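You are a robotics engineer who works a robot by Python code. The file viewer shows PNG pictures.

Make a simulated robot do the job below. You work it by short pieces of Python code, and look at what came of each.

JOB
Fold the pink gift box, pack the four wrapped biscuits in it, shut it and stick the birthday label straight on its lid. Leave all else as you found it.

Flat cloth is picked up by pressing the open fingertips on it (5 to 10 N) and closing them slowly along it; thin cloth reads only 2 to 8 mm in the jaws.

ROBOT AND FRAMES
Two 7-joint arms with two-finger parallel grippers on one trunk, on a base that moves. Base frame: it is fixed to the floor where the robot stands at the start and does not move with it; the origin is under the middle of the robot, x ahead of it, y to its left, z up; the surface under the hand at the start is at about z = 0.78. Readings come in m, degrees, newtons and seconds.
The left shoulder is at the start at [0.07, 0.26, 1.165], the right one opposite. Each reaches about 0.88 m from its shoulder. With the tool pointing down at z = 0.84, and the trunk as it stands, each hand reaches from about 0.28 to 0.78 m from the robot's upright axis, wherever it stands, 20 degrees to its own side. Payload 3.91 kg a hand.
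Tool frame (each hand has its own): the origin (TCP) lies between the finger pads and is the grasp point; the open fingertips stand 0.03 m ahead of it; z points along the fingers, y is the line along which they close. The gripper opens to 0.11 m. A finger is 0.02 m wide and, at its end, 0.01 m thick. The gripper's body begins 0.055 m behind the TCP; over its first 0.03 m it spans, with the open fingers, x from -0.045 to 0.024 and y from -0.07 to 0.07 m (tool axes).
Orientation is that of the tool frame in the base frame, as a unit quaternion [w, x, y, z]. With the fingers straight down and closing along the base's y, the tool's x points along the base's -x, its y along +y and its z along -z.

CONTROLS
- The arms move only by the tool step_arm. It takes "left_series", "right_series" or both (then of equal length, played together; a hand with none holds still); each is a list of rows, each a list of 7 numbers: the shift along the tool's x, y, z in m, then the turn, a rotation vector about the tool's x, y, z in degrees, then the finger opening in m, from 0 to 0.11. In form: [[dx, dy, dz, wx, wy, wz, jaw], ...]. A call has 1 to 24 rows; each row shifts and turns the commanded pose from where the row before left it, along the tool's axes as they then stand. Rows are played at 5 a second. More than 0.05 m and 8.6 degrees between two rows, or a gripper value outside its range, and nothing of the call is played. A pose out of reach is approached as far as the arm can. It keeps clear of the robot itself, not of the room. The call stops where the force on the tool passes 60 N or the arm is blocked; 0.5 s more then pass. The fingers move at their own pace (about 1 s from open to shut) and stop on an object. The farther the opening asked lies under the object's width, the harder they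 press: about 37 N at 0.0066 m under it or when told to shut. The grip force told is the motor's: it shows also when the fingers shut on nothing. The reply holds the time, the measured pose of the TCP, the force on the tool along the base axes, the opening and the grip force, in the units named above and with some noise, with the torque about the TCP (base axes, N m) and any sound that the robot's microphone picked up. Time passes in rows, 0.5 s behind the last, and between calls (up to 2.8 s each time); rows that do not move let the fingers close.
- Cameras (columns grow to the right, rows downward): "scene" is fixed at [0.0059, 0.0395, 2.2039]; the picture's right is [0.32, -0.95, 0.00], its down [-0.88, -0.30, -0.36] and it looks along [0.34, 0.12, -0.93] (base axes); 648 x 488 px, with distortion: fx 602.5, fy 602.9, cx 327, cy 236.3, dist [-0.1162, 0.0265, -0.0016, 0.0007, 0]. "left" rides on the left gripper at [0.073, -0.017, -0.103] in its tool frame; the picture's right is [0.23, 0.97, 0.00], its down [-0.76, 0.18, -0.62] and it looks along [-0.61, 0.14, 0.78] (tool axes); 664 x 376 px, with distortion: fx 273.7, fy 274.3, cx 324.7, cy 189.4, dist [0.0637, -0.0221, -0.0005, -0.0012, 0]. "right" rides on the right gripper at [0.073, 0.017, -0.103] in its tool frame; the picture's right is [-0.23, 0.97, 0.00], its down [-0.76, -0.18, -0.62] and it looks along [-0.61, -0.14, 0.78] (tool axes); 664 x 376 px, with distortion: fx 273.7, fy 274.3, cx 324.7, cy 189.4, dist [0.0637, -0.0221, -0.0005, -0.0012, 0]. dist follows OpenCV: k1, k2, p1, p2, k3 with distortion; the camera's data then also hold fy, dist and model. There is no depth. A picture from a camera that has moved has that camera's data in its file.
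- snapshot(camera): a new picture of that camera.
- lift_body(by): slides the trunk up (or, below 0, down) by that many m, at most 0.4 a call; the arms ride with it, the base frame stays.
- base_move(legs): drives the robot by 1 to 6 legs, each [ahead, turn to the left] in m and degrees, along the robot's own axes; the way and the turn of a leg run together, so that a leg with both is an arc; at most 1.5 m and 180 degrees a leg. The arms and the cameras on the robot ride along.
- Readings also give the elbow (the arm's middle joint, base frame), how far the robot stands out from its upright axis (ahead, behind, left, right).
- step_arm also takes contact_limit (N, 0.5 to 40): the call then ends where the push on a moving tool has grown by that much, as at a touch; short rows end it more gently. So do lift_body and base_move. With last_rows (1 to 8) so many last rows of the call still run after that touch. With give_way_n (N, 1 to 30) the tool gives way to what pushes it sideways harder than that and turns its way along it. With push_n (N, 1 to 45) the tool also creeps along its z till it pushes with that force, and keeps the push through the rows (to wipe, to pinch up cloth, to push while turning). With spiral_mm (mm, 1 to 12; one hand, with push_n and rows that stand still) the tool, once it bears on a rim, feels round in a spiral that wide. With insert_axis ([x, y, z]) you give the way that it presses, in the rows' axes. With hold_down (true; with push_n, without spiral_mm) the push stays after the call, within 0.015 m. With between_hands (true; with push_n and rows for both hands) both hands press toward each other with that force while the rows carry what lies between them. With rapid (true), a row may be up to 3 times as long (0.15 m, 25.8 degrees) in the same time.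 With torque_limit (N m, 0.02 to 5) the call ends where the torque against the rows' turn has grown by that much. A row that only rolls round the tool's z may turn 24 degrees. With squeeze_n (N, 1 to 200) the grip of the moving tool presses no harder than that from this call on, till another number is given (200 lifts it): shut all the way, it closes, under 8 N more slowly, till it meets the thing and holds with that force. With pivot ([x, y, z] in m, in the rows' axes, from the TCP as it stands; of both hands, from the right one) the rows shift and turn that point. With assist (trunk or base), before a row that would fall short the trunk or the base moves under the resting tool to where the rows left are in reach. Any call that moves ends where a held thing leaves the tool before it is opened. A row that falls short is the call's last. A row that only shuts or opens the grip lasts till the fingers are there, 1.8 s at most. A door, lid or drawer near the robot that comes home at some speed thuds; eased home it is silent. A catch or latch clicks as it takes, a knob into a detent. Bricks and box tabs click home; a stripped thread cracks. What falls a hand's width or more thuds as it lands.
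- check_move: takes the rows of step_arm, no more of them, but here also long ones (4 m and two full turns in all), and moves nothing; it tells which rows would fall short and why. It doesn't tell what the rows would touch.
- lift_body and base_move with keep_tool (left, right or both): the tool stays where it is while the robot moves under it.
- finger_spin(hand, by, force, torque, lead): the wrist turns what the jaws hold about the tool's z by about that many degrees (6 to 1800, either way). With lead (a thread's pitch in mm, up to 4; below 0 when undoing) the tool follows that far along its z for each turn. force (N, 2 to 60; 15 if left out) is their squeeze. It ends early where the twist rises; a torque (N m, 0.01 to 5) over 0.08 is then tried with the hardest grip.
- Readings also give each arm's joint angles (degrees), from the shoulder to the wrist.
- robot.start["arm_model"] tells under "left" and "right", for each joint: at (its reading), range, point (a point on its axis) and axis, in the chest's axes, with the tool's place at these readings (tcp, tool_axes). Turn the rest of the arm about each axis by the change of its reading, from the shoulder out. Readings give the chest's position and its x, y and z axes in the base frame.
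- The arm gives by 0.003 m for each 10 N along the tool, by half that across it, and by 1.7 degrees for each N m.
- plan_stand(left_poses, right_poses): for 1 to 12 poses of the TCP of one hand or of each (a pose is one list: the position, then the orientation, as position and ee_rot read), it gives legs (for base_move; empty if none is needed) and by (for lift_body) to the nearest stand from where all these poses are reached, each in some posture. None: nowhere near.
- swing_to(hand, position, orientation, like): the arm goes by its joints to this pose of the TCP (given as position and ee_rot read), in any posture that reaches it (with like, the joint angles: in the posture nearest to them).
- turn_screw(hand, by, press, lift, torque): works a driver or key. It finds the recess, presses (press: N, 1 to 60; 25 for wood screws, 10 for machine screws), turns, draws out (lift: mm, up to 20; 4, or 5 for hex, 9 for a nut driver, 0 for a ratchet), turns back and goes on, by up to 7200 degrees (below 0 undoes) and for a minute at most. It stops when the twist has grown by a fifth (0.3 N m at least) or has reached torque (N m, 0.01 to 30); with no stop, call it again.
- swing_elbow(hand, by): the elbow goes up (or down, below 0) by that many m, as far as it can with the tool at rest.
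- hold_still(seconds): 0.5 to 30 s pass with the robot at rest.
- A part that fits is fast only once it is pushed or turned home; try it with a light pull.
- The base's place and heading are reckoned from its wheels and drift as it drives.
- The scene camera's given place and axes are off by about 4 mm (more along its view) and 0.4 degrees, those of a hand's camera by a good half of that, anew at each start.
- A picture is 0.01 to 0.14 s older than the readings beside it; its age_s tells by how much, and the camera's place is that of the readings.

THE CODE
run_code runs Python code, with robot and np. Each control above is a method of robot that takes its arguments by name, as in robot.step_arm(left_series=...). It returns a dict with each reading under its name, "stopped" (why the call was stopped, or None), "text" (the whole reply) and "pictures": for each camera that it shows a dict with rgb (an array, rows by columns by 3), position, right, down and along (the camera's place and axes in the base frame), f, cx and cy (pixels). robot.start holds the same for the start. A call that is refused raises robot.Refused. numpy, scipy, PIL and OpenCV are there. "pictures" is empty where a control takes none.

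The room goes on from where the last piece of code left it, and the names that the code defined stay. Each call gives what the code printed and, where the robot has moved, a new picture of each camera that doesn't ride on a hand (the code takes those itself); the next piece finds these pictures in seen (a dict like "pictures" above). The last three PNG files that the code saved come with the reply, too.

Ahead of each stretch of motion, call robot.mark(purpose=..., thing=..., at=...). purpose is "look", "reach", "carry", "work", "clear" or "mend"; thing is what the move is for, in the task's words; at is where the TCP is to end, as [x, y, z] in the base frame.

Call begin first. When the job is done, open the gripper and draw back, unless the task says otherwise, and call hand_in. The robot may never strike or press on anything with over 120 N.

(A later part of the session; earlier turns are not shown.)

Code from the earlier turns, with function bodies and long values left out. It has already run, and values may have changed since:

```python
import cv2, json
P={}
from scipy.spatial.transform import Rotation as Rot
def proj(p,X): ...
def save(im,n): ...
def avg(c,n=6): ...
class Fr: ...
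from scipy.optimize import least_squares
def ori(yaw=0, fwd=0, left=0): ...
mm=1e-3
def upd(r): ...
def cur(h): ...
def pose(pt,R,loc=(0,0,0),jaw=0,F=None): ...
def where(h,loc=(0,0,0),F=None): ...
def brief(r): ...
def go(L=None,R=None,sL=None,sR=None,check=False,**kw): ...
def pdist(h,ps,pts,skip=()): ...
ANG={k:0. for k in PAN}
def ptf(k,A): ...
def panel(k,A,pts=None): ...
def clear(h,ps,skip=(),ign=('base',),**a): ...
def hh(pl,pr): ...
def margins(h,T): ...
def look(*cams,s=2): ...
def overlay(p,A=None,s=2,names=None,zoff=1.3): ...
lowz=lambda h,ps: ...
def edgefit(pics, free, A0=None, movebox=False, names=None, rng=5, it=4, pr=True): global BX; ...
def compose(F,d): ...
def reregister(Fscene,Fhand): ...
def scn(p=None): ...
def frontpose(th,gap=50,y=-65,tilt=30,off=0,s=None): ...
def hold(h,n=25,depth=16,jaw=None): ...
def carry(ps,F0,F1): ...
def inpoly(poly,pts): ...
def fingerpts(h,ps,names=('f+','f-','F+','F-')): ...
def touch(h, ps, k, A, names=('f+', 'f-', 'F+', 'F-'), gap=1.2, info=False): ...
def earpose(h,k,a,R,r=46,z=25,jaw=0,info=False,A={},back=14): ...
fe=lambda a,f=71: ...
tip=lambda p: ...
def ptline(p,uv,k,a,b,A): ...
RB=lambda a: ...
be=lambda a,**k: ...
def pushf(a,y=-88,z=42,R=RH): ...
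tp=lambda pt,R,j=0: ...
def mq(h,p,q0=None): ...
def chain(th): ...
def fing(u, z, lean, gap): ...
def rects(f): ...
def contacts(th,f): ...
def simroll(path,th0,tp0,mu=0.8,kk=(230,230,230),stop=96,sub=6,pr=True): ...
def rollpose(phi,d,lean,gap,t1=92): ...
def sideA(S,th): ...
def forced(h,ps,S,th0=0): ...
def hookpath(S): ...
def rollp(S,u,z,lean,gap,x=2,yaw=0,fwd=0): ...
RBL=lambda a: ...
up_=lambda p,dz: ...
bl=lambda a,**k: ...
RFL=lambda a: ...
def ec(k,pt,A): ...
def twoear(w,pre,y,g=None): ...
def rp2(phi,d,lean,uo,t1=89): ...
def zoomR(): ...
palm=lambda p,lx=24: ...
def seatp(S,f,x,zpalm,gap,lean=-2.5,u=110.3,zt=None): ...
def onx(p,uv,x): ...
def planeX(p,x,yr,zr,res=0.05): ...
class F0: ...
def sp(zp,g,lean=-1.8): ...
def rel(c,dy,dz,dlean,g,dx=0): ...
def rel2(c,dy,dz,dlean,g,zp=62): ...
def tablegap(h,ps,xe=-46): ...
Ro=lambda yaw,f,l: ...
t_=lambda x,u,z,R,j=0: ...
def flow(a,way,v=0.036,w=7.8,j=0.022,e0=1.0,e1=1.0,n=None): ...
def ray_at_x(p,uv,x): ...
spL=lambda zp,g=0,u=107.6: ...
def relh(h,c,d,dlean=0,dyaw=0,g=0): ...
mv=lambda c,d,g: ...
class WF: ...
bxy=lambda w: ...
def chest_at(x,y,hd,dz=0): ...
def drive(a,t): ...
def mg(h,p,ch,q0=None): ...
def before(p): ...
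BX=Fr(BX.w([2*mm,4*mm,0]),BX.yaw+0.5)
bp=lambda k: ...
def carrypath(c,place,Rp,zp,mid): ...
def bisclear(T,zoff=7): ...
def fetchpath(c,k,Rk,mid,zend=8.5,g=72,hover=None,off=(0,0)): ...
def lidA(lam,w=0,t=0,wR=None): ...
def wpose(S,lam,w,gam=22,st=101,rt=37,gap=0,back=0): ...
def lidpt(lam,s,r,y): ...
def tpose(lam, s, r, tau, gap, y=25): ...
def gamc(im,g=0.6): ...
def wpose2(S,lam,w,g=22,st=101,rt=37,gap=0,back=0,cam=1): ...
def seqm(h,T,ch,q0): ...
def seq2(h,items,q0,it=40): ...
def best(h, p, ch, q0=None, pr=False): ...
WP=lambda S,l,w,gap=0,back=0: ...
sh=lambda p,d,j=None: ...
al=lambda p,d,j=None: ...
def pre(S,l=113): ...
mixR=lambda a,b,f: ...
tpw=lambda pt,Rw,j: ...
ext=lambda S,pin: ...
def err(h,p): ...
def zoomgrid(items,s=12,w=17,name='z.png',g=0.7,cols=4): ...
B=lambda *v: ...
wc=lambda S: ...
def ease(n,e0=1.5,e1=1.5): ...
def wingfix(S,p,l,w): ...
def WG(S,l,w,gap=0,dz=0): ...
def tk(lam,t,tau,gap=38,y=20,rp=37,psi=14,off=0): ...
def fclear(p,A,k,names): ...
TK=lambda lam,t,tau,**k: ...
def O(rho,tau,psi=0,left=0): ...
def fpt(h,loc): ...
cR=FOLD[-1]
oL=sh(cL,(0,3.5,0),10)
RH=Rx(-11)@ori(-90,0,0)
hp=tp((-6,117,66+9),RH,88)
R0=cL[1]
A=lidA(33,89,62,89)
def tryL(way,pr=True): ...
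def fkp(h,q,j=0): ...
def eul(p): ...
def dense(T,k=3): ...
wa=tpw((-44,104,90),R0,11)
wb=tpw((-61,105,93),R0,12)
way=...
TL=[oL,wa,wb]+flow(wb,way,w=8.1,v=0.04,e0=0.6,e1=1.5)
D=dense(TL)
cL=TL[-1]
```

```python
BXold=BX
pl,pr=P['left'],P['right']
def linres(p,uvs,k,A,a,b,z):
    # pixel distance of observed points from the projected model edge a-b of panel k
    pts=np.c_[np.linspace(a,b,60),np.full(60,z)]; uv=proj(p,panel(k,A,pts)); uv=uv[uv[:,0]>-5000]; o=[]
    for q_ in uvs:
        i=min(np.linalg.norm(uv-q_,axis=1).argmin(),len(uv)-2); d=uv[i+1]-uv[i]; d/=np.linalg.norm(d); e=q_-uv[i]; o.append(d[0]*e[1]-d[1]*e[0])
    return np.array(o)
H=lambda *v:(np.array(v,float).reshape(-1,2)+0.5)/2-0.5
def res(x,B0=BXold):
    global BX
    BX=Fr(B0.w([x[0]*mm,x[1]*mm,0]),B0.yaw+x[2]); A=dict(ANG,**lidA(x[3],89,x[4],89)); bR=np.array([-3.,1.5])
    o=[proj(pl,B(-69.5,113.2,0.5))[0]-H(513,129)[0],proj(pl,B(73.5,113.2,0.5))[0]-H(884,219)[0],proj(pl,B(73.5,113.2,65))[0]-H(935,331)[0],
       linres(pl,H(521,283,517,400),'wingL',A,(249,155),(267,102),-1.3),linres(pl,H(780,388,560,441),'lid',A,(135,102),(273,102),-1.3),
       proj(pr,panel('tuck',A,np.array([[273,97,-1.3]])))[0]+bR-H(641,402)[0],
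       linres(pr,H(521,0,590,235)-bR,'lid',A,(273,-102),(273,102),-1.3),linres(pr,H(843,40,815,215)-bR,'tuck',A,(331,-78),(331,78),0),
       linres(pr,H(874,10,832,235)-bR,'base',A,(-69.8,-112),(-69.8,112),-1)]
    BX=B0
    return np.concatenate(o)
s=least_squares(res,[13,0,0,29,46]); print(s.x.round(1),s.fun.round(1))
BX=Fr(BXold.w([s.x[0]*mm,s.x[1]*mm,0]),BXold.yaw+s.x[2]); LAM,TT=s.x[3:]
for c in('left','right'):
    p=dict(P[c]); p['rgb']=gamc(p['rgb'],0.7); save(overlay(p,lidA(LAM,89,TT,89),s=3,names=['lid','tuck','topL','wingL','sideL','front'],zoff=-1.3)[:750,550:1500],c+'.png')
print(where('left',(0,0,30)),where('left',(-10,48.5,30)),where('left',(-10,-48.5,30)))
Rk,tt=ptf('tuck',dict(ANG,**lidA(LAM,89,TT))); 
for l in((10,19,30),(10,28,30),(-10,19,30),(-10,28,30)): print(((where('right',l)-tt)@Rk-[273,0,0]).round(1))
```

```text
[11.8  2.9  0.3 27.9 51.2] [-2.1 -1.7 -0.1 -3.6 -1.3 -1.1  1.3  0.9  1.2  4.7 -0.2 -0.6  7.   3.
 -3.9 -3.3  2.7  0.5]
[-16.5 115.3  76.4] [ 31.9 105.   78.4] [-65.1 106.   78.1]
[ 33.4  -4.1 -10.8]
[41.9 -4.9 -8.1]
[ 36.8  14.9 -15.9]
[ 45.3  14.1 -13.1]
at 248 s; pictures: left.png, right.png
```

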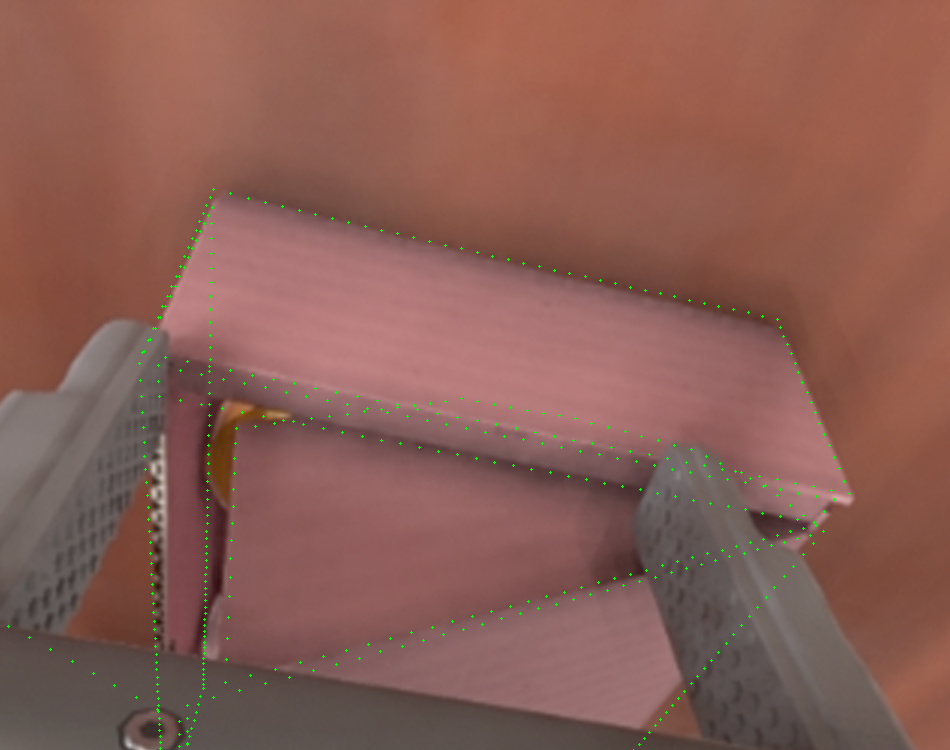

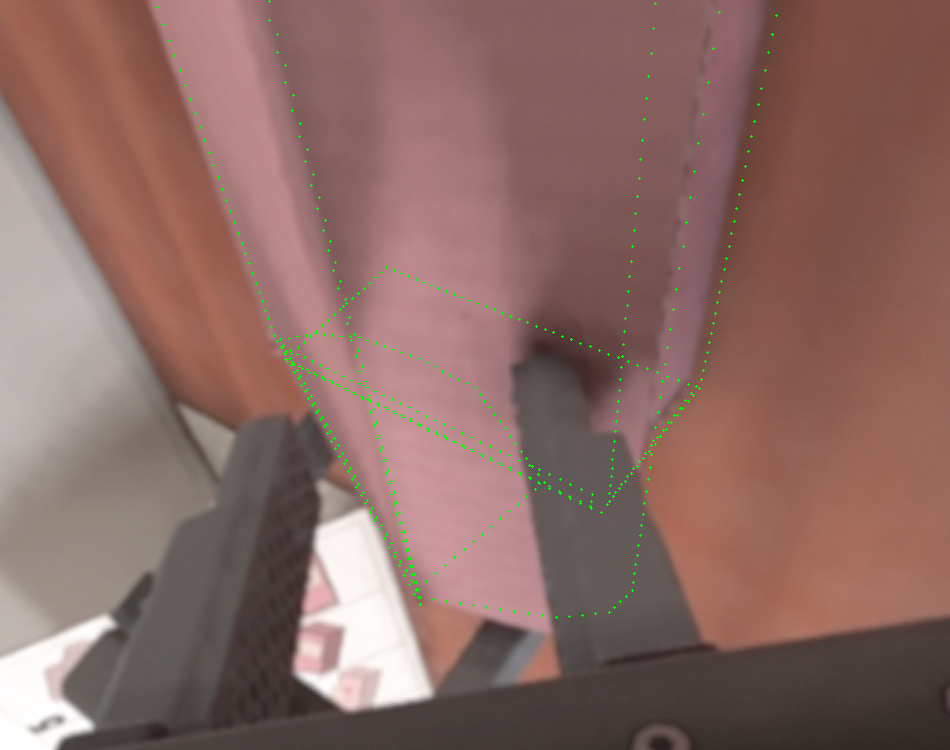

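```python
aL=cur('left')
h1=tp((-4,117.2,68.6),RH,88)
TL=[sh(tp((-8,117.2,73),RH,88),(0,0,0)),h1]
print([clear('left',p,**lidA(28,89,41,89)) for p in TL],margins('left',TL))
r=go(TL+[sh(h1,(0,0,-8))],None,check=True)
if 'every row' in r['text']:
    robot.mark(purpose='work',thing="hold the box down by its left wall",at=[float(v) for v in sh(h1,(0,0,-3))[0]])
    r=go(TL,None)
    dn=(h1[1].T@np.array([0,0,-1.])).tolist()
    r=upd(robot.step_arm(left_series=[[0,0,0,0,0,0,0.088]]*4,push_n=32,hold_down=True,insert_axis=dn)); brief(r)
    print(where('left',(0,0,30)))
    look('left','right')
    for c in('left','right'):
        p=dict(P[c]); p['rgb']=gamc(p['rgb'],0.7); save(overlay(p,lidA(28,89,41,89),s=3,names=['lid','tuck','topL','wingL','sideL','front'],zoff=-1.3)[:750,550:1500],c+'.png')
```

```text
[[(4.8, 'f-', 'wingL'), (6.1, 'f+', 'lid')], [(4.5, 'f-', 'wingL'), (4.5, 'f+', 'sideL')]] ([8, 4], array([  93.,   -4., -142.,   27.,  -51.,   55.,   50.]))
left_series 3 (np.float64(0.0093), np.float64(0.64))
every row is in reach
t 248.9 stopped None
left joints allow a turn about the tool's z of: [230.0, -130.0]
  left tcp [ -4.5 122.5  98. ] F [-0.4 -0.4  0.4] T [-0.01 -0.03  0.  ] gap 0.0883 grip 0.0 q [  91   -6 -143   20  -56   58   45]
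  right tcp [-89.7  -1.6 161.3] F [-1.9 -0.6  1.5] T [-0.03  0.07  0.02] gap 0.0382 grip 0.0 q [  94    9 -100   93  -56  -33   67]
t 249.9 stopped None
left joints allow a turn about the tool's z of: [230.0, -120.0]
  left tcp [ -5.1 123.9  92.3] F [ 2.5 -0.1 25.3] T [-0.37  0.49 -0.07] gap 0.0883 grip 0.5 q [  90   -6 -144   19  -52   59   47]
  right tcp [-9.130e+01 -1.000e-01  1.618e+02] F [ 0.4 -0.9  1.3] T [-0.01 -0.06 -0.02] gap 0.0379 grip 0.1 q [  94    9 -100   93  -56  -33   67]
[ -5.  117.8  62.9]
at 250 s; pictures: scene, left.png, right.png
```

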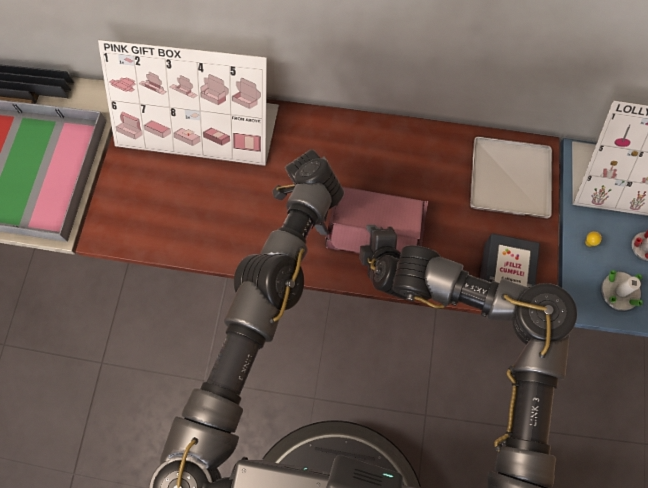

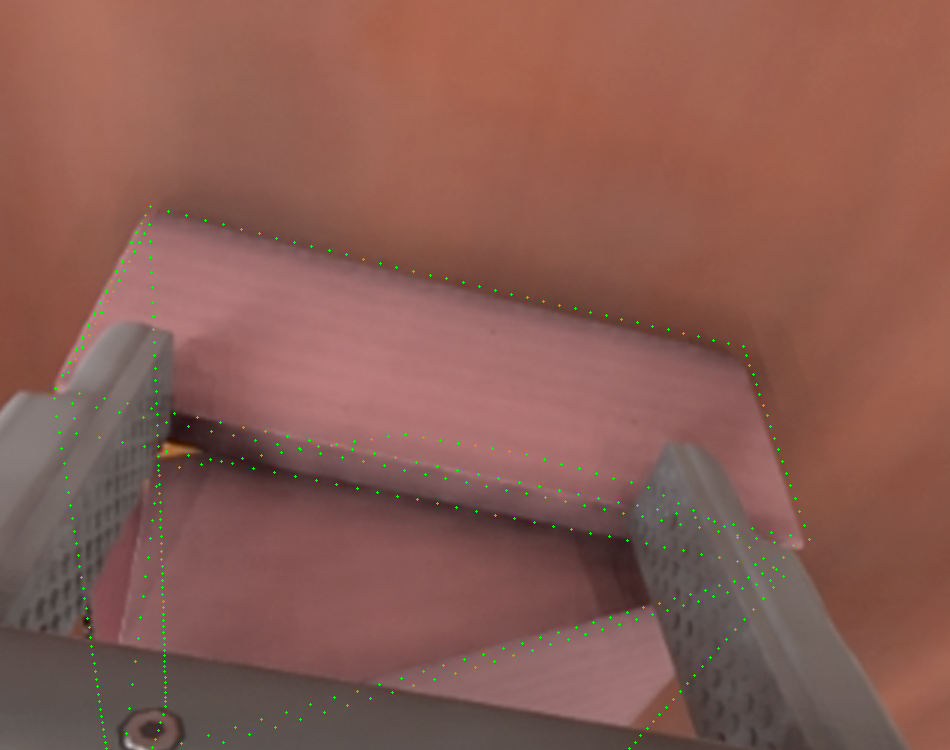

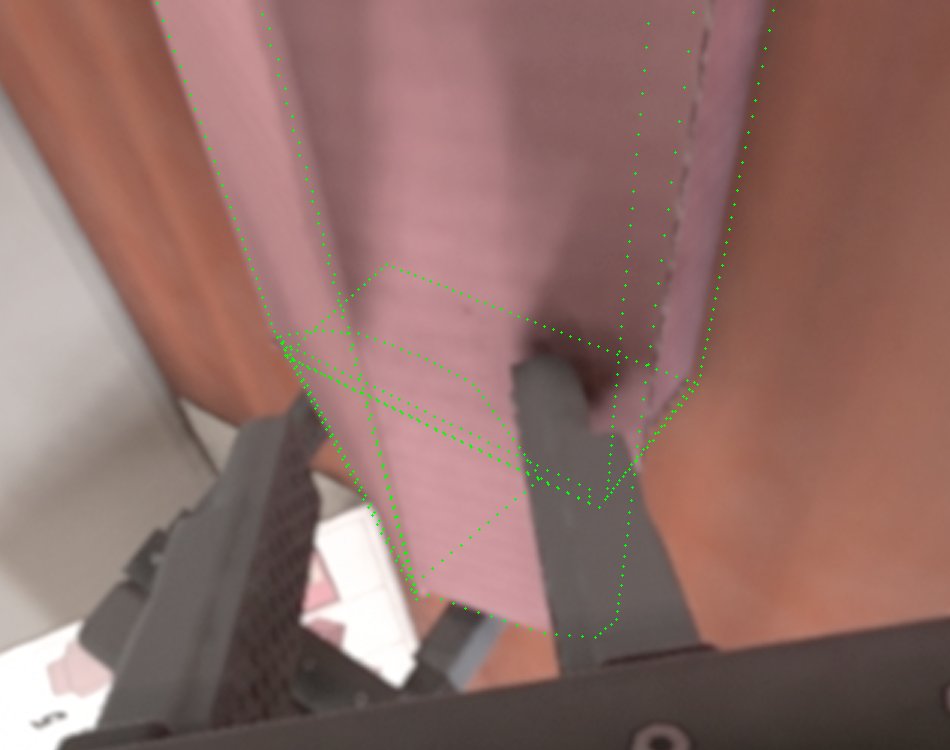

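```python
aR=cur('right')
def resk(x):
    p=tk(27.2,x[0],40.6,y=x[2],rp=x[1],psi=18); return (p[0]-aR[0])*1000
s=least_squares(resk,[41,34,5],diff_step=1e-2); print(s.x.round(1),s.fun.round(1))
t0_,rp0,y0_=s.x
p=tk(27.2,t0_,40.6,y=y0_,rp=rp0,psi=18); print(np.degrees(Rot.from_matrix(p[1].T@aR[1]).magnitude()))
def S5(t):
    lam=np.interp(t,[41,62,90,110],[27.2,27.6,29.2,29.8]); tau=np.interp(t,[t0_,70,90,110],[40.6,44,49,55]); off=-np.interp(t,[t0_,60,110],[0,2,3.5])
    return tk(lam,t,tau,y=y0_,rp=np.interp(t,[t0_,110],[rp0,max(rp0,34)]),psi=np.interp(t,[t0_,110],[18,14]),off=off),lam
ts=t0_+(108-t0_)*ease(9,1.5,1.5)
TR=[S5(t)[0] for t in ts]
hl=cur('left')
for t,p in zip(ts,TR):
    lam=S5(t)[1]; print(round(t),tip(p),'far finger',fclear(p,lidA(lam,90,t),'lid',('f-','F-')),hh(hl,p)[0],pdist('right',p,panel('front',ANG))[0])
r=go(None,TR,check=True)
```

```text
[38.6 37.8  7. ] [ 0.  0. -0.]
0.7289330061501204
42 [-73.   9. 137.] far finger None 70.1 58.2
50 [-71.   9. 131.] far finger None 70.4 51.3
59 [-68.   8. 124.] far finger None 71.4 43.6
69 [-64.   8. 119.] far finger 8.9 72.5 37.1
78 [-60.   8. 116.] far finger -1.4 72.7 31.9
87 [-55.   8. 114.] far finger -2.0 72.3 28.3
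96 [-49.   8. 112.] far finger -1.5 72.0 26.3
105 [-44.   7. 111.] far finger -0.2 71.5 26.5
108 [-42.   7. 111.] far finger 0.5 71.3 27.2
right_series 9 (np.float64(0.0075), np.float64(2.69))
every row is in reach
at 250 s; pictures: scene
```

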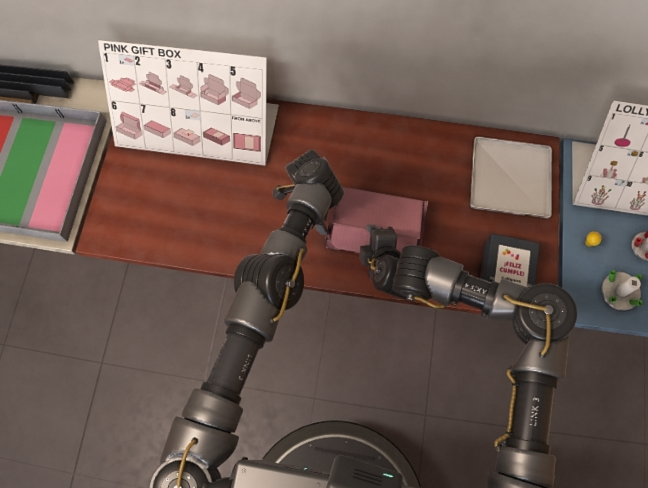

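```python
def S5(t):
    lam=np.interp(t,[41,62,90,110],[27.2,27.6,29.0,29.5]); tau=np.interp(t,[t0_,70,90,110],[40.6,50,56,58.5]); off=-np.interp(t,[t0_,60,110],[0,2,3.5])
    return tk(lam,t,tau,y=y0_,rp=np.interp(t,[t0_,110],[rp0,36]),psi=np.interp(t,[t0_,110],[18,14]),off=off),lam
TR=[S5(t)[0] for t in ts]
for t,p in zip(ts,TR):
    lam=S5(t)[1]; print(round(t),tip(p),'far finger',fclear(p,lidA(lam,90,t),'lid',('f-','F-')),pdist('right',p,panel('front',ANG))[0])
r=go(None,TR,check=True)
if 'every row' in r['text']:
    robot.mark(purpose='work',thing="fold the tuck flap past square so it can enter behind the front wall",at=[float(v) for v in TR[-1][0]])
    r=go(None,TR); cR=TR[-1]; err('right',cR); print(where('left',(0,0,30)))
    look('left','right')
    for c in('left','right'):
        p=dict(P[c]); p['rgb']=gamc(p['rgb'],0.7); save(overlay(p,lidA(29.4,89,108,89),s=3,names=['lid','tuck','topL','wingL','sideL','front'],zoff=-1.3)[:750,550:1500],c+'.png')
```

```text
42 [-73.   9. 137.] far finger None 58.2
50 [-72.   8. 132.] far finger None 51.3
59 [-69.   8. 126.] far finger None 43.7
69 [-66.   8. 121.] far finger None 37.3
78 [-61.   8. 118.] far finger 9.4 31.8
87 [-56.   7. 116.] far finger -0.0 28.2
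96 [-51.   7. 114.] far finger 0.4 26.7
105 [-45.   7. 113.] far finger 1.7 27.4
108 [-43.   7. 113.] far finger 2.4 28.2
right_series 9 (np.float64(0.0071), np.float64(2.82))
every row is in reach
t 252.0 stopped None
right joints allow a turn about the tool's z of: [260.0, -270.0]
  left tcp [ -5.2 124.   92.1] F [ 5.1 -0.3 31. ] T [-0.46  0.47  0.02] gap 0.0883 grip 0.0 q [  90   -6 -146   19  -51   60   48]
  right tcp [-72.2  -0.6 128.6] F [-5.6 -1.1  2.6] T [-0.02  0.15 -0.04] gap 0.0379 grip 0.5 q [  89    8 -108   93  -40  -55   61]
right err [-4.4 -0.2  0.4] [-0.4  0.4  0.4]
[ -5.1 117.9  62.7]
at 252 s; pictures: scene, left.png, right.png
```

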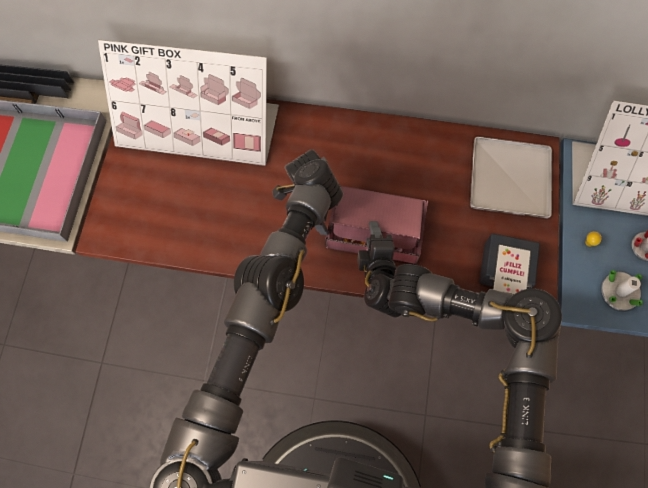

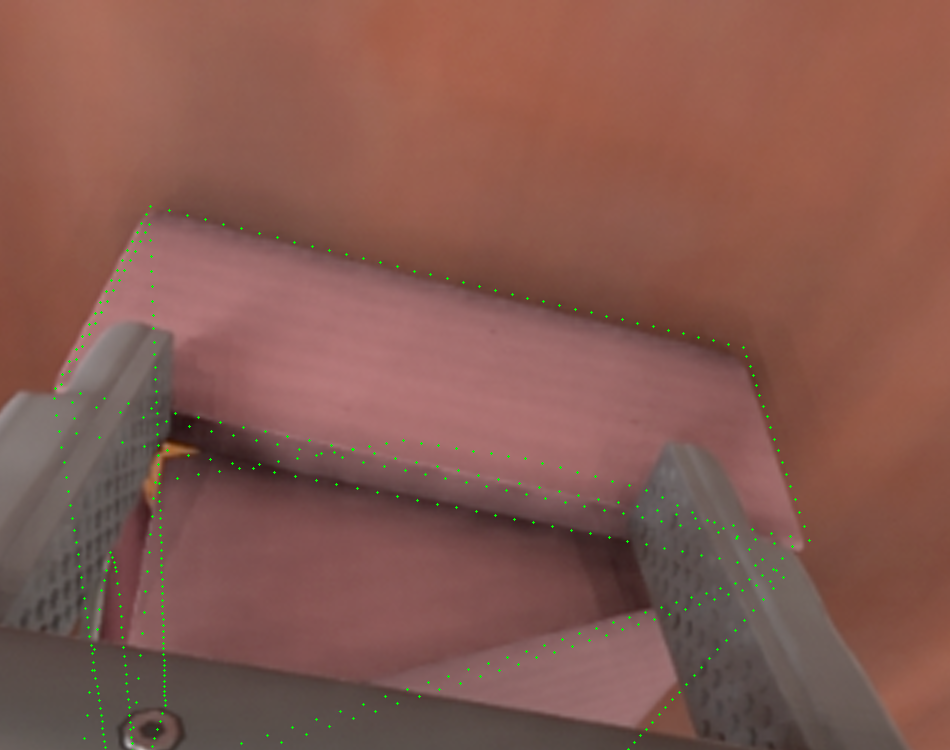

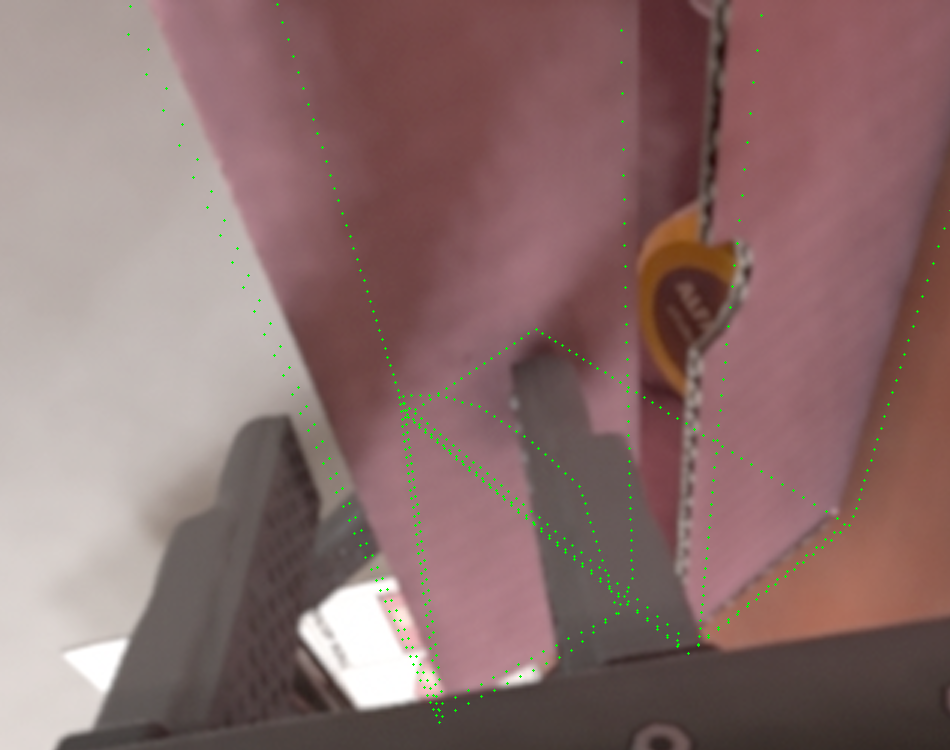

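```python
pl,pr=P['left'],P['right']; B1=BX
H3=lambda *v:(np.array(v,float).reshape(-1,2)+[550,0]+0.5)/3-0.5
def res(x,B0=B1):
    global BX
    BX=Fr(B0.w([x[0]*mm,x[1]*mm,0]),B0.yaw+x[2]); A=dict(ANG,**lidA(x[3],89,x[4],89)); bR=np.array([-3.,1.5]); bL=np.array([0,1.])
    o=[proj(pl,B(-69.5,113.2,0.5))[0]+bL-H3(148,210)[0],proj(pl,B(73.5,113.2,0.5))[0]+bL-H3(746,355)[0],proj(pl,B(73.5,113.2,65))[0]+bL-H3(803,548)[0],
       linres(pl,H3(640,609,400,676)-bL,'lid',A,(135,102),(273,102),-1.3),
       linres(pr,H3(152,5,285,315,370,525)-bR,'lid',A,(273,-102),(273,102),-1.3),
       linres(pr,H3(640,10,638,420)-bR,'tuck',A,(331,-78),(331,78),0),
       linres(pr,H3(719,20,706,230,693,380,683,560)-bR,'front',A,(-131.5,-109),(-131.5,109),0),
       proj(pr,B(-69.8,112,0))[0]+bR-H3(836,513)[0],linres(pr,H3(945,180,890,340)-bR,'base',A,(-69.8,-112),(-69.8,112),-1)]
    BX=B0
    return np.concatenate(o)
s=least_squares(res,[0,0,0,27,104]); print(s.x.round(1),s.fun.round(1))
BX=Fr(B1.w([s.x[0]*mm,s.x[1]*mm,0]),B1.yaw+s.x[2]); LAM,TT=s.x[3:]
A=dict(ANG,**lidA(LAM,89,TT,89))
print('tuck tip outer',(BX.l(panel('tuck',A,np.array([[331,0,-1.3]])))*1000).round(1),'front top inner',(BX.l(panel('front',A,np.array([[-131.5,0,1.3]])))*1000).round(1))
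Rk,tt=ptf('tuck',A)
for l in((10,19,30),(10,28,30),(-10,19,30),(-10,28,30)): print(((where('right',l)-tt)@Rk-[273,0,0]).round(1))
for c in('left','right'):
    p=dict(P[c]); p['rgb']=gamc(p['rgb'],0.7); save(overlay(p,A,s=3,names=['lid','tuck','topL','wingL','sideL','front'],zoff=-1.3)[:750,550:1500],c+'.png')
ps=scn(avg('scene',8)); p=dict(ps); p['rgb']=gamc(p['rgb'],0.7); save(cv2.resize(p['rgb'][175:275,315:445],None,fx=9,fy=9,interpolation=cv2.INTER_CUBIC),'s.png')
```

```text
[  2.2  -0.7   0.9  26.8 105.2] [ 1.6  2.  -0.2 -2.3  2.8 -1.8  3.3  3.2  1.5 -0.   0.4 -0.5  0.8  0.4
  0.   1.2  1.   2.7  2.6 -0.6  2. ]
tuck tip outer [[-61.9   0.   69.7]] front top inner [[-68.3  -0.   64. ]]
[31.6 -1.5 -2.4]
[40.1 -1.5 -5.6]
[30.1 17.9 -6.8]
[ 38.5  17.9 -10. ]
at 252 s; pictures: left.png, right.png, s.png
```

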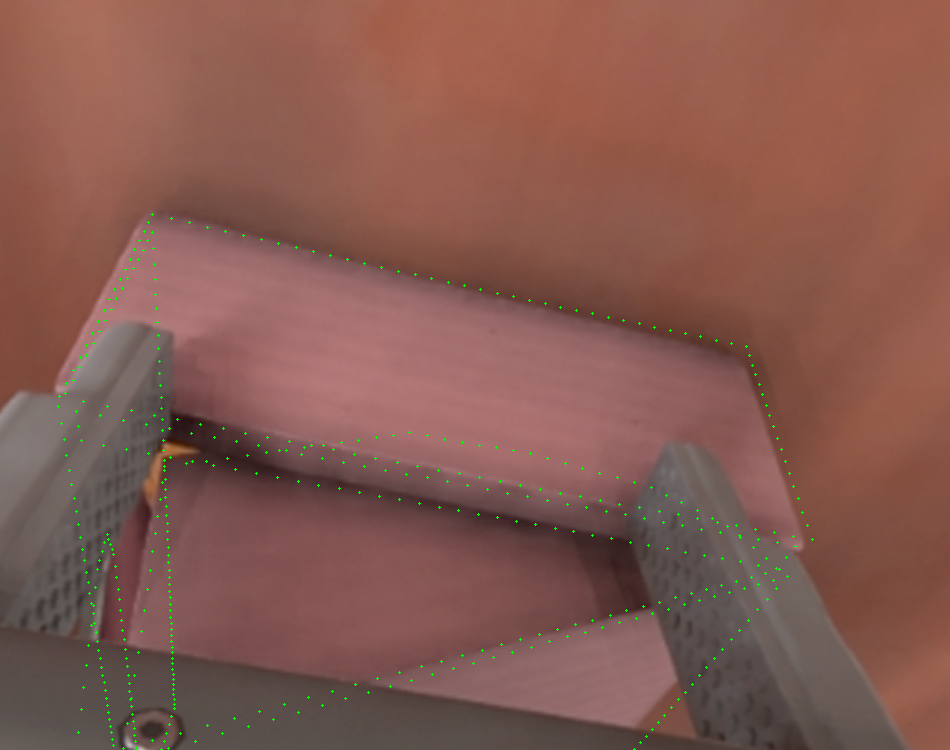

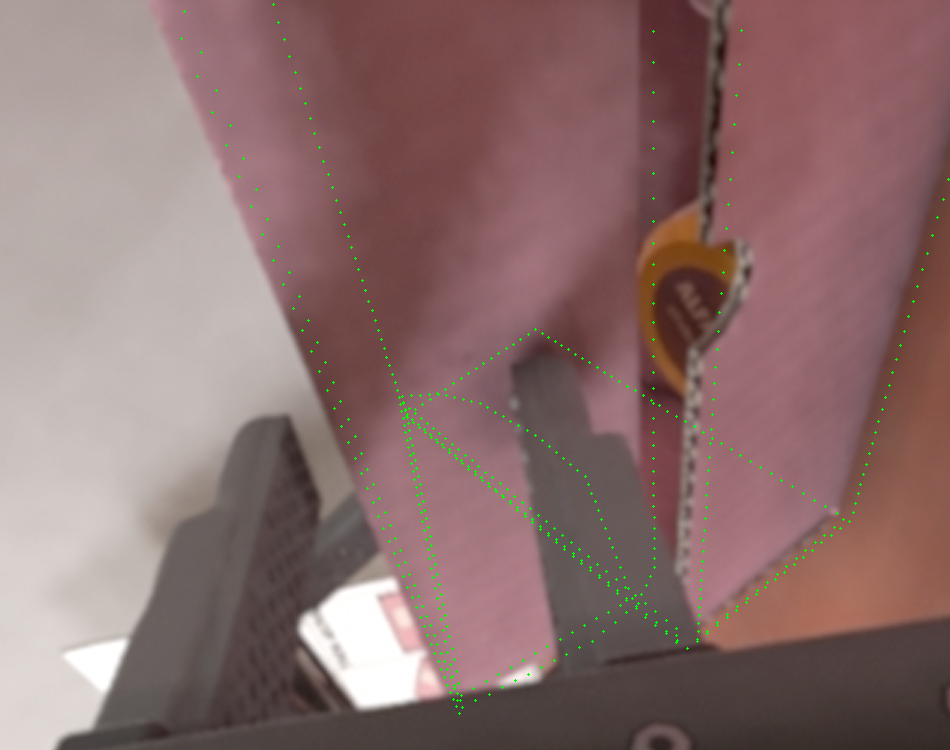

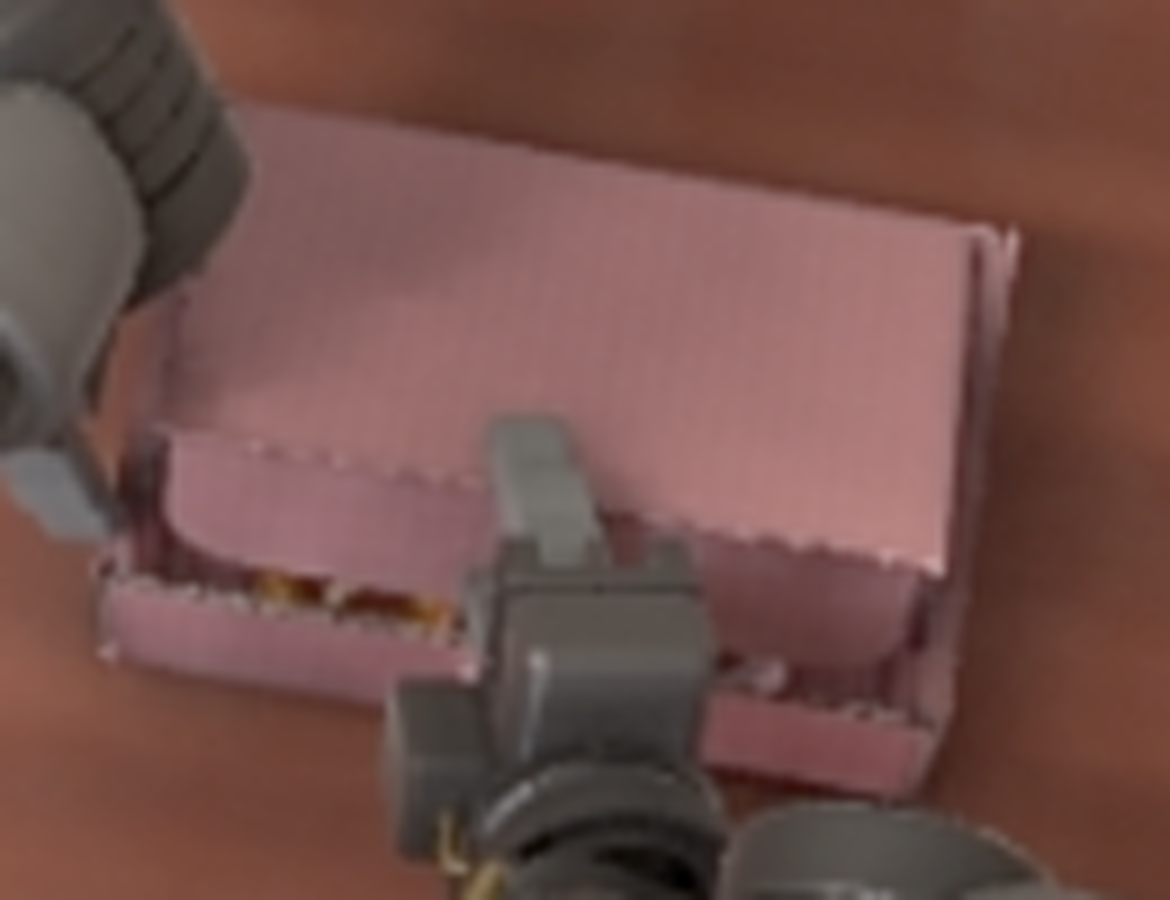

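```python
def rot_hinge(p,d,push=0):
    hw=B(74.2,0,65)[0]; Rw=BX.R@Rot.from_rotvec([0,-np.radians(d),0]).as_matrix()@BX.R.T
    return al((hw+Rw@(p[0]-hw),Rw@p[1],p[2]),push)
aR=cur('right')
u=ease(5,1.5,1.5)
TR=[rot_hinge(cR,8.3*x,min(1,x*4)*2.2) for x in u]
TM=[rot_hinge(aR,8.3*x,min(1,x*4)*2.2) for x in u]
for p in TM: print(tip(p),pdist('right',p,panel('front',ANG))[:2],lowz('right',p))
print(BX.l(panel('lid',ANG,np.array([[135,0,0.]])))*1000)
r=go(None,TR,sR=cR,check=True)
if 'every row' in r['text'] and tip(TM[-1])[2]<tip(aR)[2]:
    robot.mark(purpose='work',thing="lower the lid so the tuck flap slides in behind the front wall",at=[float(v) for v in TR[-1][0]])
    r=go(None,TR,sR=cR); cR=TR[-1]; err('right',cR); print(where('left',(0,0,30)))
    look('left','right')
    for c in('left','right'):
        p=dict(P[c]); p['rgb']=gamc(p['rgb'],0.7); save(overlay(p,lidA(18.5,89,107,89),s=3,names=['lid','tuck','topL','wingL','sideL','front'],zoff=-1.3)[:750,550:1500],c+'.png')
```

```text
[-50.   8. 111.] (np.float64(24.1), 'f+') 85.9
[-50.   9. 106.] (np.float64(18.8), 'f+') 80.0
[-52.   9. 100.] (np.float64(13.5), 'f+') 74.4
[-53.   9.  96.] (np.float64(8.6), 'f+') 68.6
[-53.   9.  94.] (np.float64(6.8), 'f+') 65.5
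[[7.41986683e+01 3.43651980e-15 6.39616221e+01]]
right_series 5 (np.float64(0.0064), np.float64(2.37))
every row is in reach
t 253.4 stopped None
right joints allow a turn about the tool's z of: [260.0, -270.0]
  left tcp [ -5.4 124.8  92.1] F [ 2.  -0.4 32.3] T [-0.47  0.47  0.01] gap 0.0883 grip 0.0 q [  90   -6 -145   19  -51   60   48]
  right tcp [-77.3   1.  107.4] F [-3.   1.6  0.9] T [0.01 0.04 0.02] gap 0.0379 grip 0.5 q [  89    5 -121   94  -22  -65   55]
right err [-1.7 -0.9  1.7] [-0.1  0.2  0.1]
[ -5.5 118.6  62.7]
at 253 s; pictures: scene, left.png, right.png
```

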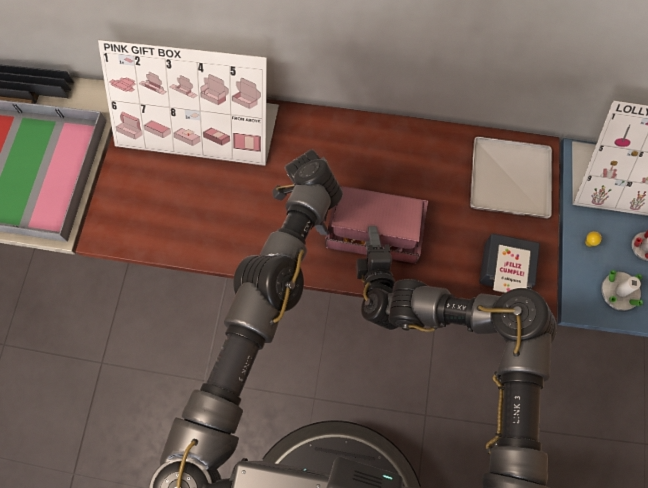

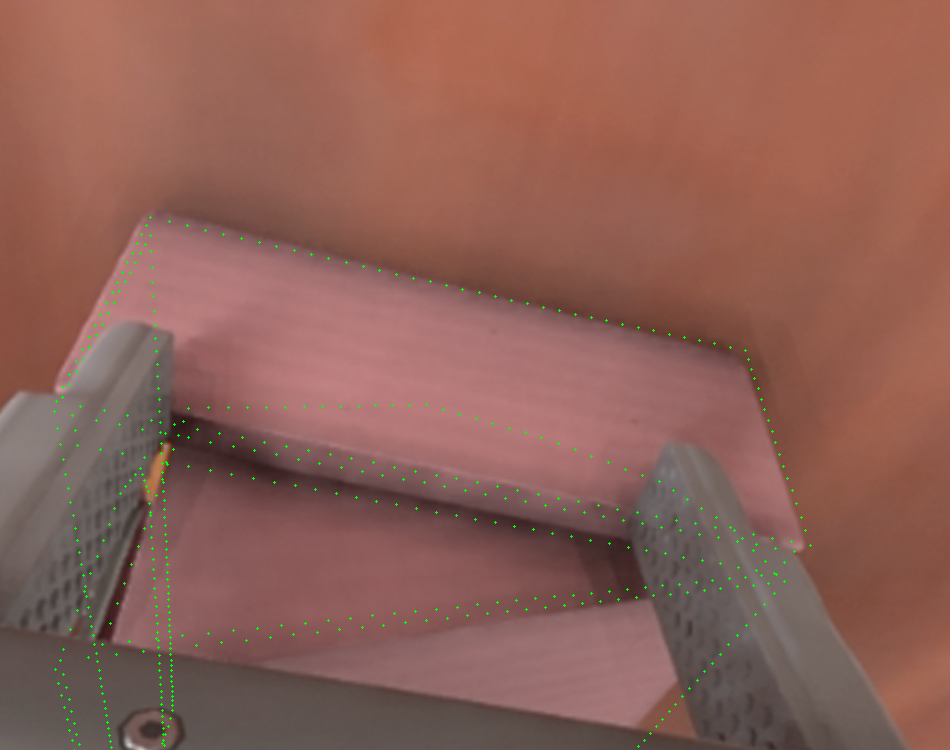

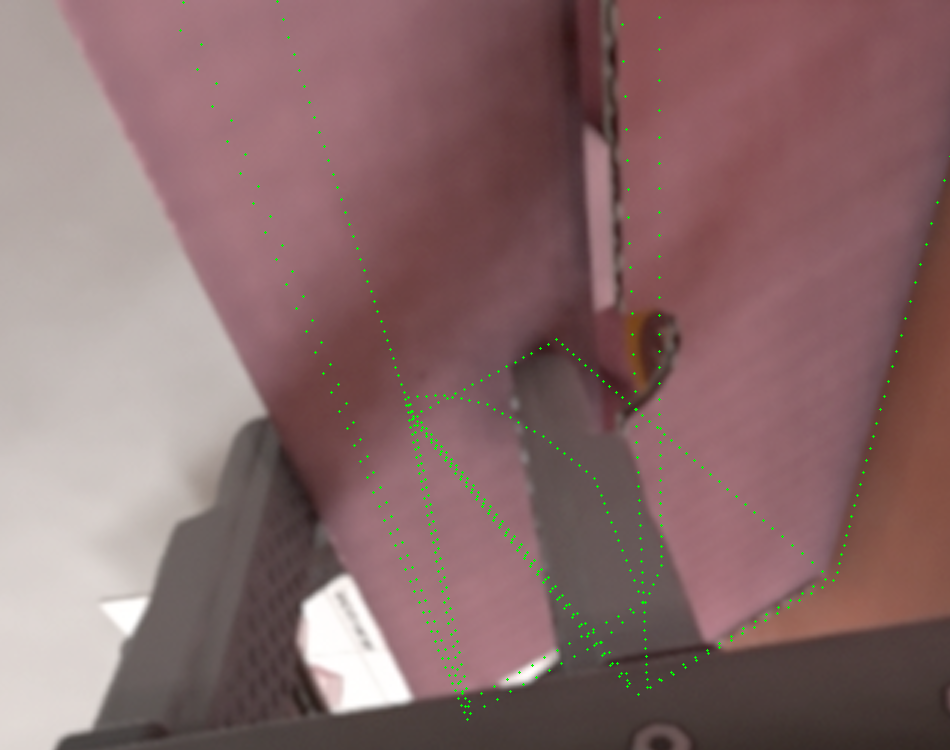

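```python
pl,pr=P['left'],P['right']; B1=BX
def res(x,B0=B1):
    global BX
    BX=Fr(B0.w([x[0]*mm,x[1]*mm,0]),B0.yaw+x[2]); A=dict(ANG,**lidA(x[3],89,x[4],89)); bR=np.array([-3.,1.5]); bL=np.array([0,1.])
    o=[proj(pl,B(-69.5,113.2,0.5))[0]+bL-H3(148,212)[0],proj(pl,B(73.5,113.2,0.5))[0]+bL-H3(746,355)[0],proj(pl,B(73.5,113.2,65))[0]+bL-H3(803,548)[0],
       linres(pl,H3(640,598,290,658)-bL,'lid',A,(135,102),(273,102),-1.3),
       linres(pr,H3(60,8,255,380,400,672)-bR,'lid',A,(273,-102),(273,102),-1.3),
       linres(pr,H3(576,10,592,300)-bR,'tuck',A,(331,-78),(331,78),0),
       linres(pr,H3(608,20,617,280)-bR,'front',A,(-131.5,-109),(-131.5,109),0),
       proj(pr,B(-69.8,112,0))[0]+bR-H3(824,572)[0],linres(pr,H3(935,200,860,470)-bR,'base',A,(-69.8,-112),(-69.8,112),-1)]
    BX=B0
    return np.concatenate(o)
s=least_squares(res,[0,0,0,23,107]); print(s.x.round(1),s.fun.round(1))
BX=Fr(B1.w([s.x[0]*mm,s.x[1]*mm,0]),B1.yaw+s.x[2]); LAM,TT=s.x[3:]
A=dict(ANG,**lidA(LAM,89,TT,89))
print('tuck tip outer',(BX.l(panel('tuck',A,np.array([[331,0,-1.3]])))*1000).round(1))
Rk,tt=ptf('tuck',A)
for l in((10,19,30),(10,28,30),(-10,19,30),(-10,28,30)): print('near',where('right',l),((where('right',l)-tt)@Rk-[273,0,0]).round(1))
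Rk,tt=ptf('lid',A)
for l in((10,-19,30),(-10,-19,30)): print('far',where('right',l),((where('right',l)-tt)@Rk-[135,0,0]).round(1))
print(eul(cur('right')))
```

```text
[ -1.1   1.   -0.4  22.3 111.8] [ 0.3  0.2 -0.6 -1.6  2.2 -0.7  3.2  3.8  2.8 -0.5 -1.1 -0.2  0.3 -0.6
 -0.6  1.6  4.3  1.6  0.4]
tuck tip outer [[-55.3  -0.   58.3]]
near [-55.   -3.   77.3] [39.  -3.  -1.2]
near [-58.6  -3.   69.1] [47.2 -3.  -4.7]
near [-59.3  16.4  79.3] [37.  16.4 -5.5]
near [-63.   16.5  71.1] [45.3 16.5 -9.1]
far [-39.7  -3.1 112.1] [123.6  -3.1  -1.3]
far [-44.1  16.3 114.1] [128.5  16.3  -1.5]
[84. 67. 15.]
at 253 s; pictures: none, as the robot has not moved
```

```python
aR=cur('right'); dR=cR[0]-aR[0]
def far(lam,tau,s=124,psi=14,gap=38):
    n=np.array([np.sin(np.radians(lam)),0,np.cos(np.radians(lam))])
    R=Rot.from_rotvec(n*np.radians(psi)).as_matrix()@ori(90,tau,0)
    return pose(lidpt(lam,s,-1.3,-3.1),R,[10,-gap/2,30],gap)
print(np.degrees(Rot.from_matrix(far(22.3,66.6)[1].T@aR[1]).magnitude()),(far(22.3,66.6,123.6)[0]-aR[0])*1000,dR*1000)
keys=[(21.5,62,124),(20.4,55,124),(19.2,48,124),(17,42,124.5),(13,38,125),(8.5,36,125),(4.2,36,125),(1.0,36,125),(-0.4,36,125)]
TM=[far(l,t,s_,psi=np.interp(l,[0,22],[10,14])) for l,t,s_ in keys]
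for (l,t,s_),p in zip(keys,TM): print(l,tip(p),'front',pdist('right',p,panel('front',ANG))[:2],hh(cur('left'),p)[0])
print(min(pdist('right',p,panel('front',ANG))[0] for p in dense([aR]+TM)))
TR=[(p[0]+dR*w_+np.array([0,0,-0.001])*(1-w_),p[1],p[2]) for p,w_ in zip(TM,np.clip(1-np.arange(1,10)/4,0,1))]
r=go(None,TR,sR=cR,check=True)
```

```text
0.5936720579019595 [ 0.09961305 -0.22640612 -0.28193064] [ 1.45195919  1.18886626 -1.78320608]
21.5 [-52.   6.  95.] front (np.float64(8.2), 'f+') 75.1
20.4 [-55.   5.  94.] front (np.float64(7.0), 'f+') 70.0
19.2 [-57.   5.  93.] front (np.float64(8.8), 'f+') 65.0
17 [-61.   4.  89.] front (np.float64(11.4), 'f+') 60.4
13 [-64.   4.  82.] front (np.float64(9.9), 'f+') 55.2
8.5 [-66.   4.  73.] front (np.float64(10.1), 'f+') 50.3
4.2 [-67.   4.  63.] front (np.float64(11.4), 'f+') 46.5
1.0 [-68.   4.  56.] front (np.float64(11.8), 'f+') 43.8
-0.4 [-68.   4.  53.] front (np.float64(12.3), 'f+') 42.8
7.0
right_series 9 (np.float64(0.0095), np.float64(7.04))
every row is in reach
at 253 s; pictures: scene
```

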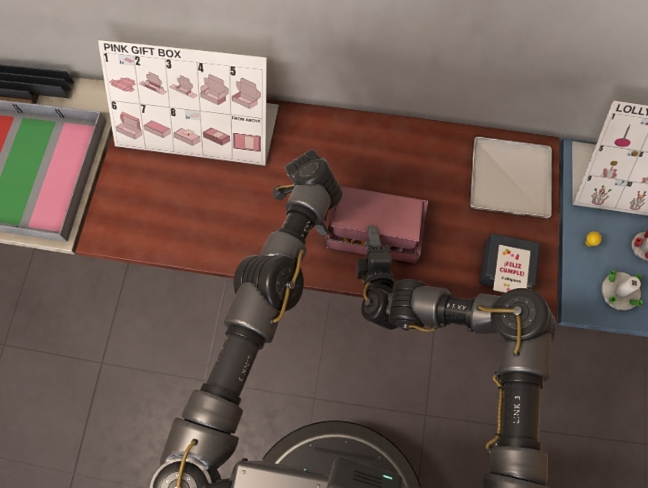

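```python
robot.mark(purpose='work',thing="press the lid shut",at=[float(v) for v in TR[-1][0]])
r=go(None,TR,sR=cR); cR=TR[-1]; err('right',cR); print(where('left',(0,0,30)),where('right',(10,-19,30)))
look('left','right')
for c in('left','right'):
    p=dict(P[c]); p['rgb']=gamc(p['rgb'],0.7); save(cv2.resize(p['rgb'],None,fx=2,fy=2,interpolation=cv2.INTER_CUBIC),c+'.png')
ps=scn(avg('scene',8)); p=dict(ps); p['rgb']=gamc(p['rgb'],0.7); save(cv2.resize(p['rgb'][175:275,315:445],None,fx=9,fy=9,interpolation=cv2.INTER_CUBIC),'s.png')
```

```text
t 255.6 stopped None
right joints allow a turn about the tool's z of: [280.0, -260.0]
  left tcp [ -5.2 123.7  92.1] F [ 0.7 -0.1 32.2] T [-0.45  0.42  0.02] gap 0.0883 grip 0.0 q [  90   -6 -145   19  -51   60   48]
  right tcp [-87.2   0.   78.5] F [-0.6  0.7  2.6] T [ 0.05 -0.07  0.01] gap 0.0379 grip 0.9 q [  86    0 -102   78  -63  -34   64]
right err [-2.1 -1.1  2. ] [-0.2  0.  -0.1]
[ -5.2 117.5  62.7] [-52.9  -4.2  65.4]
at 256 s; pictures: scene, left.png, right.png, s.png
```

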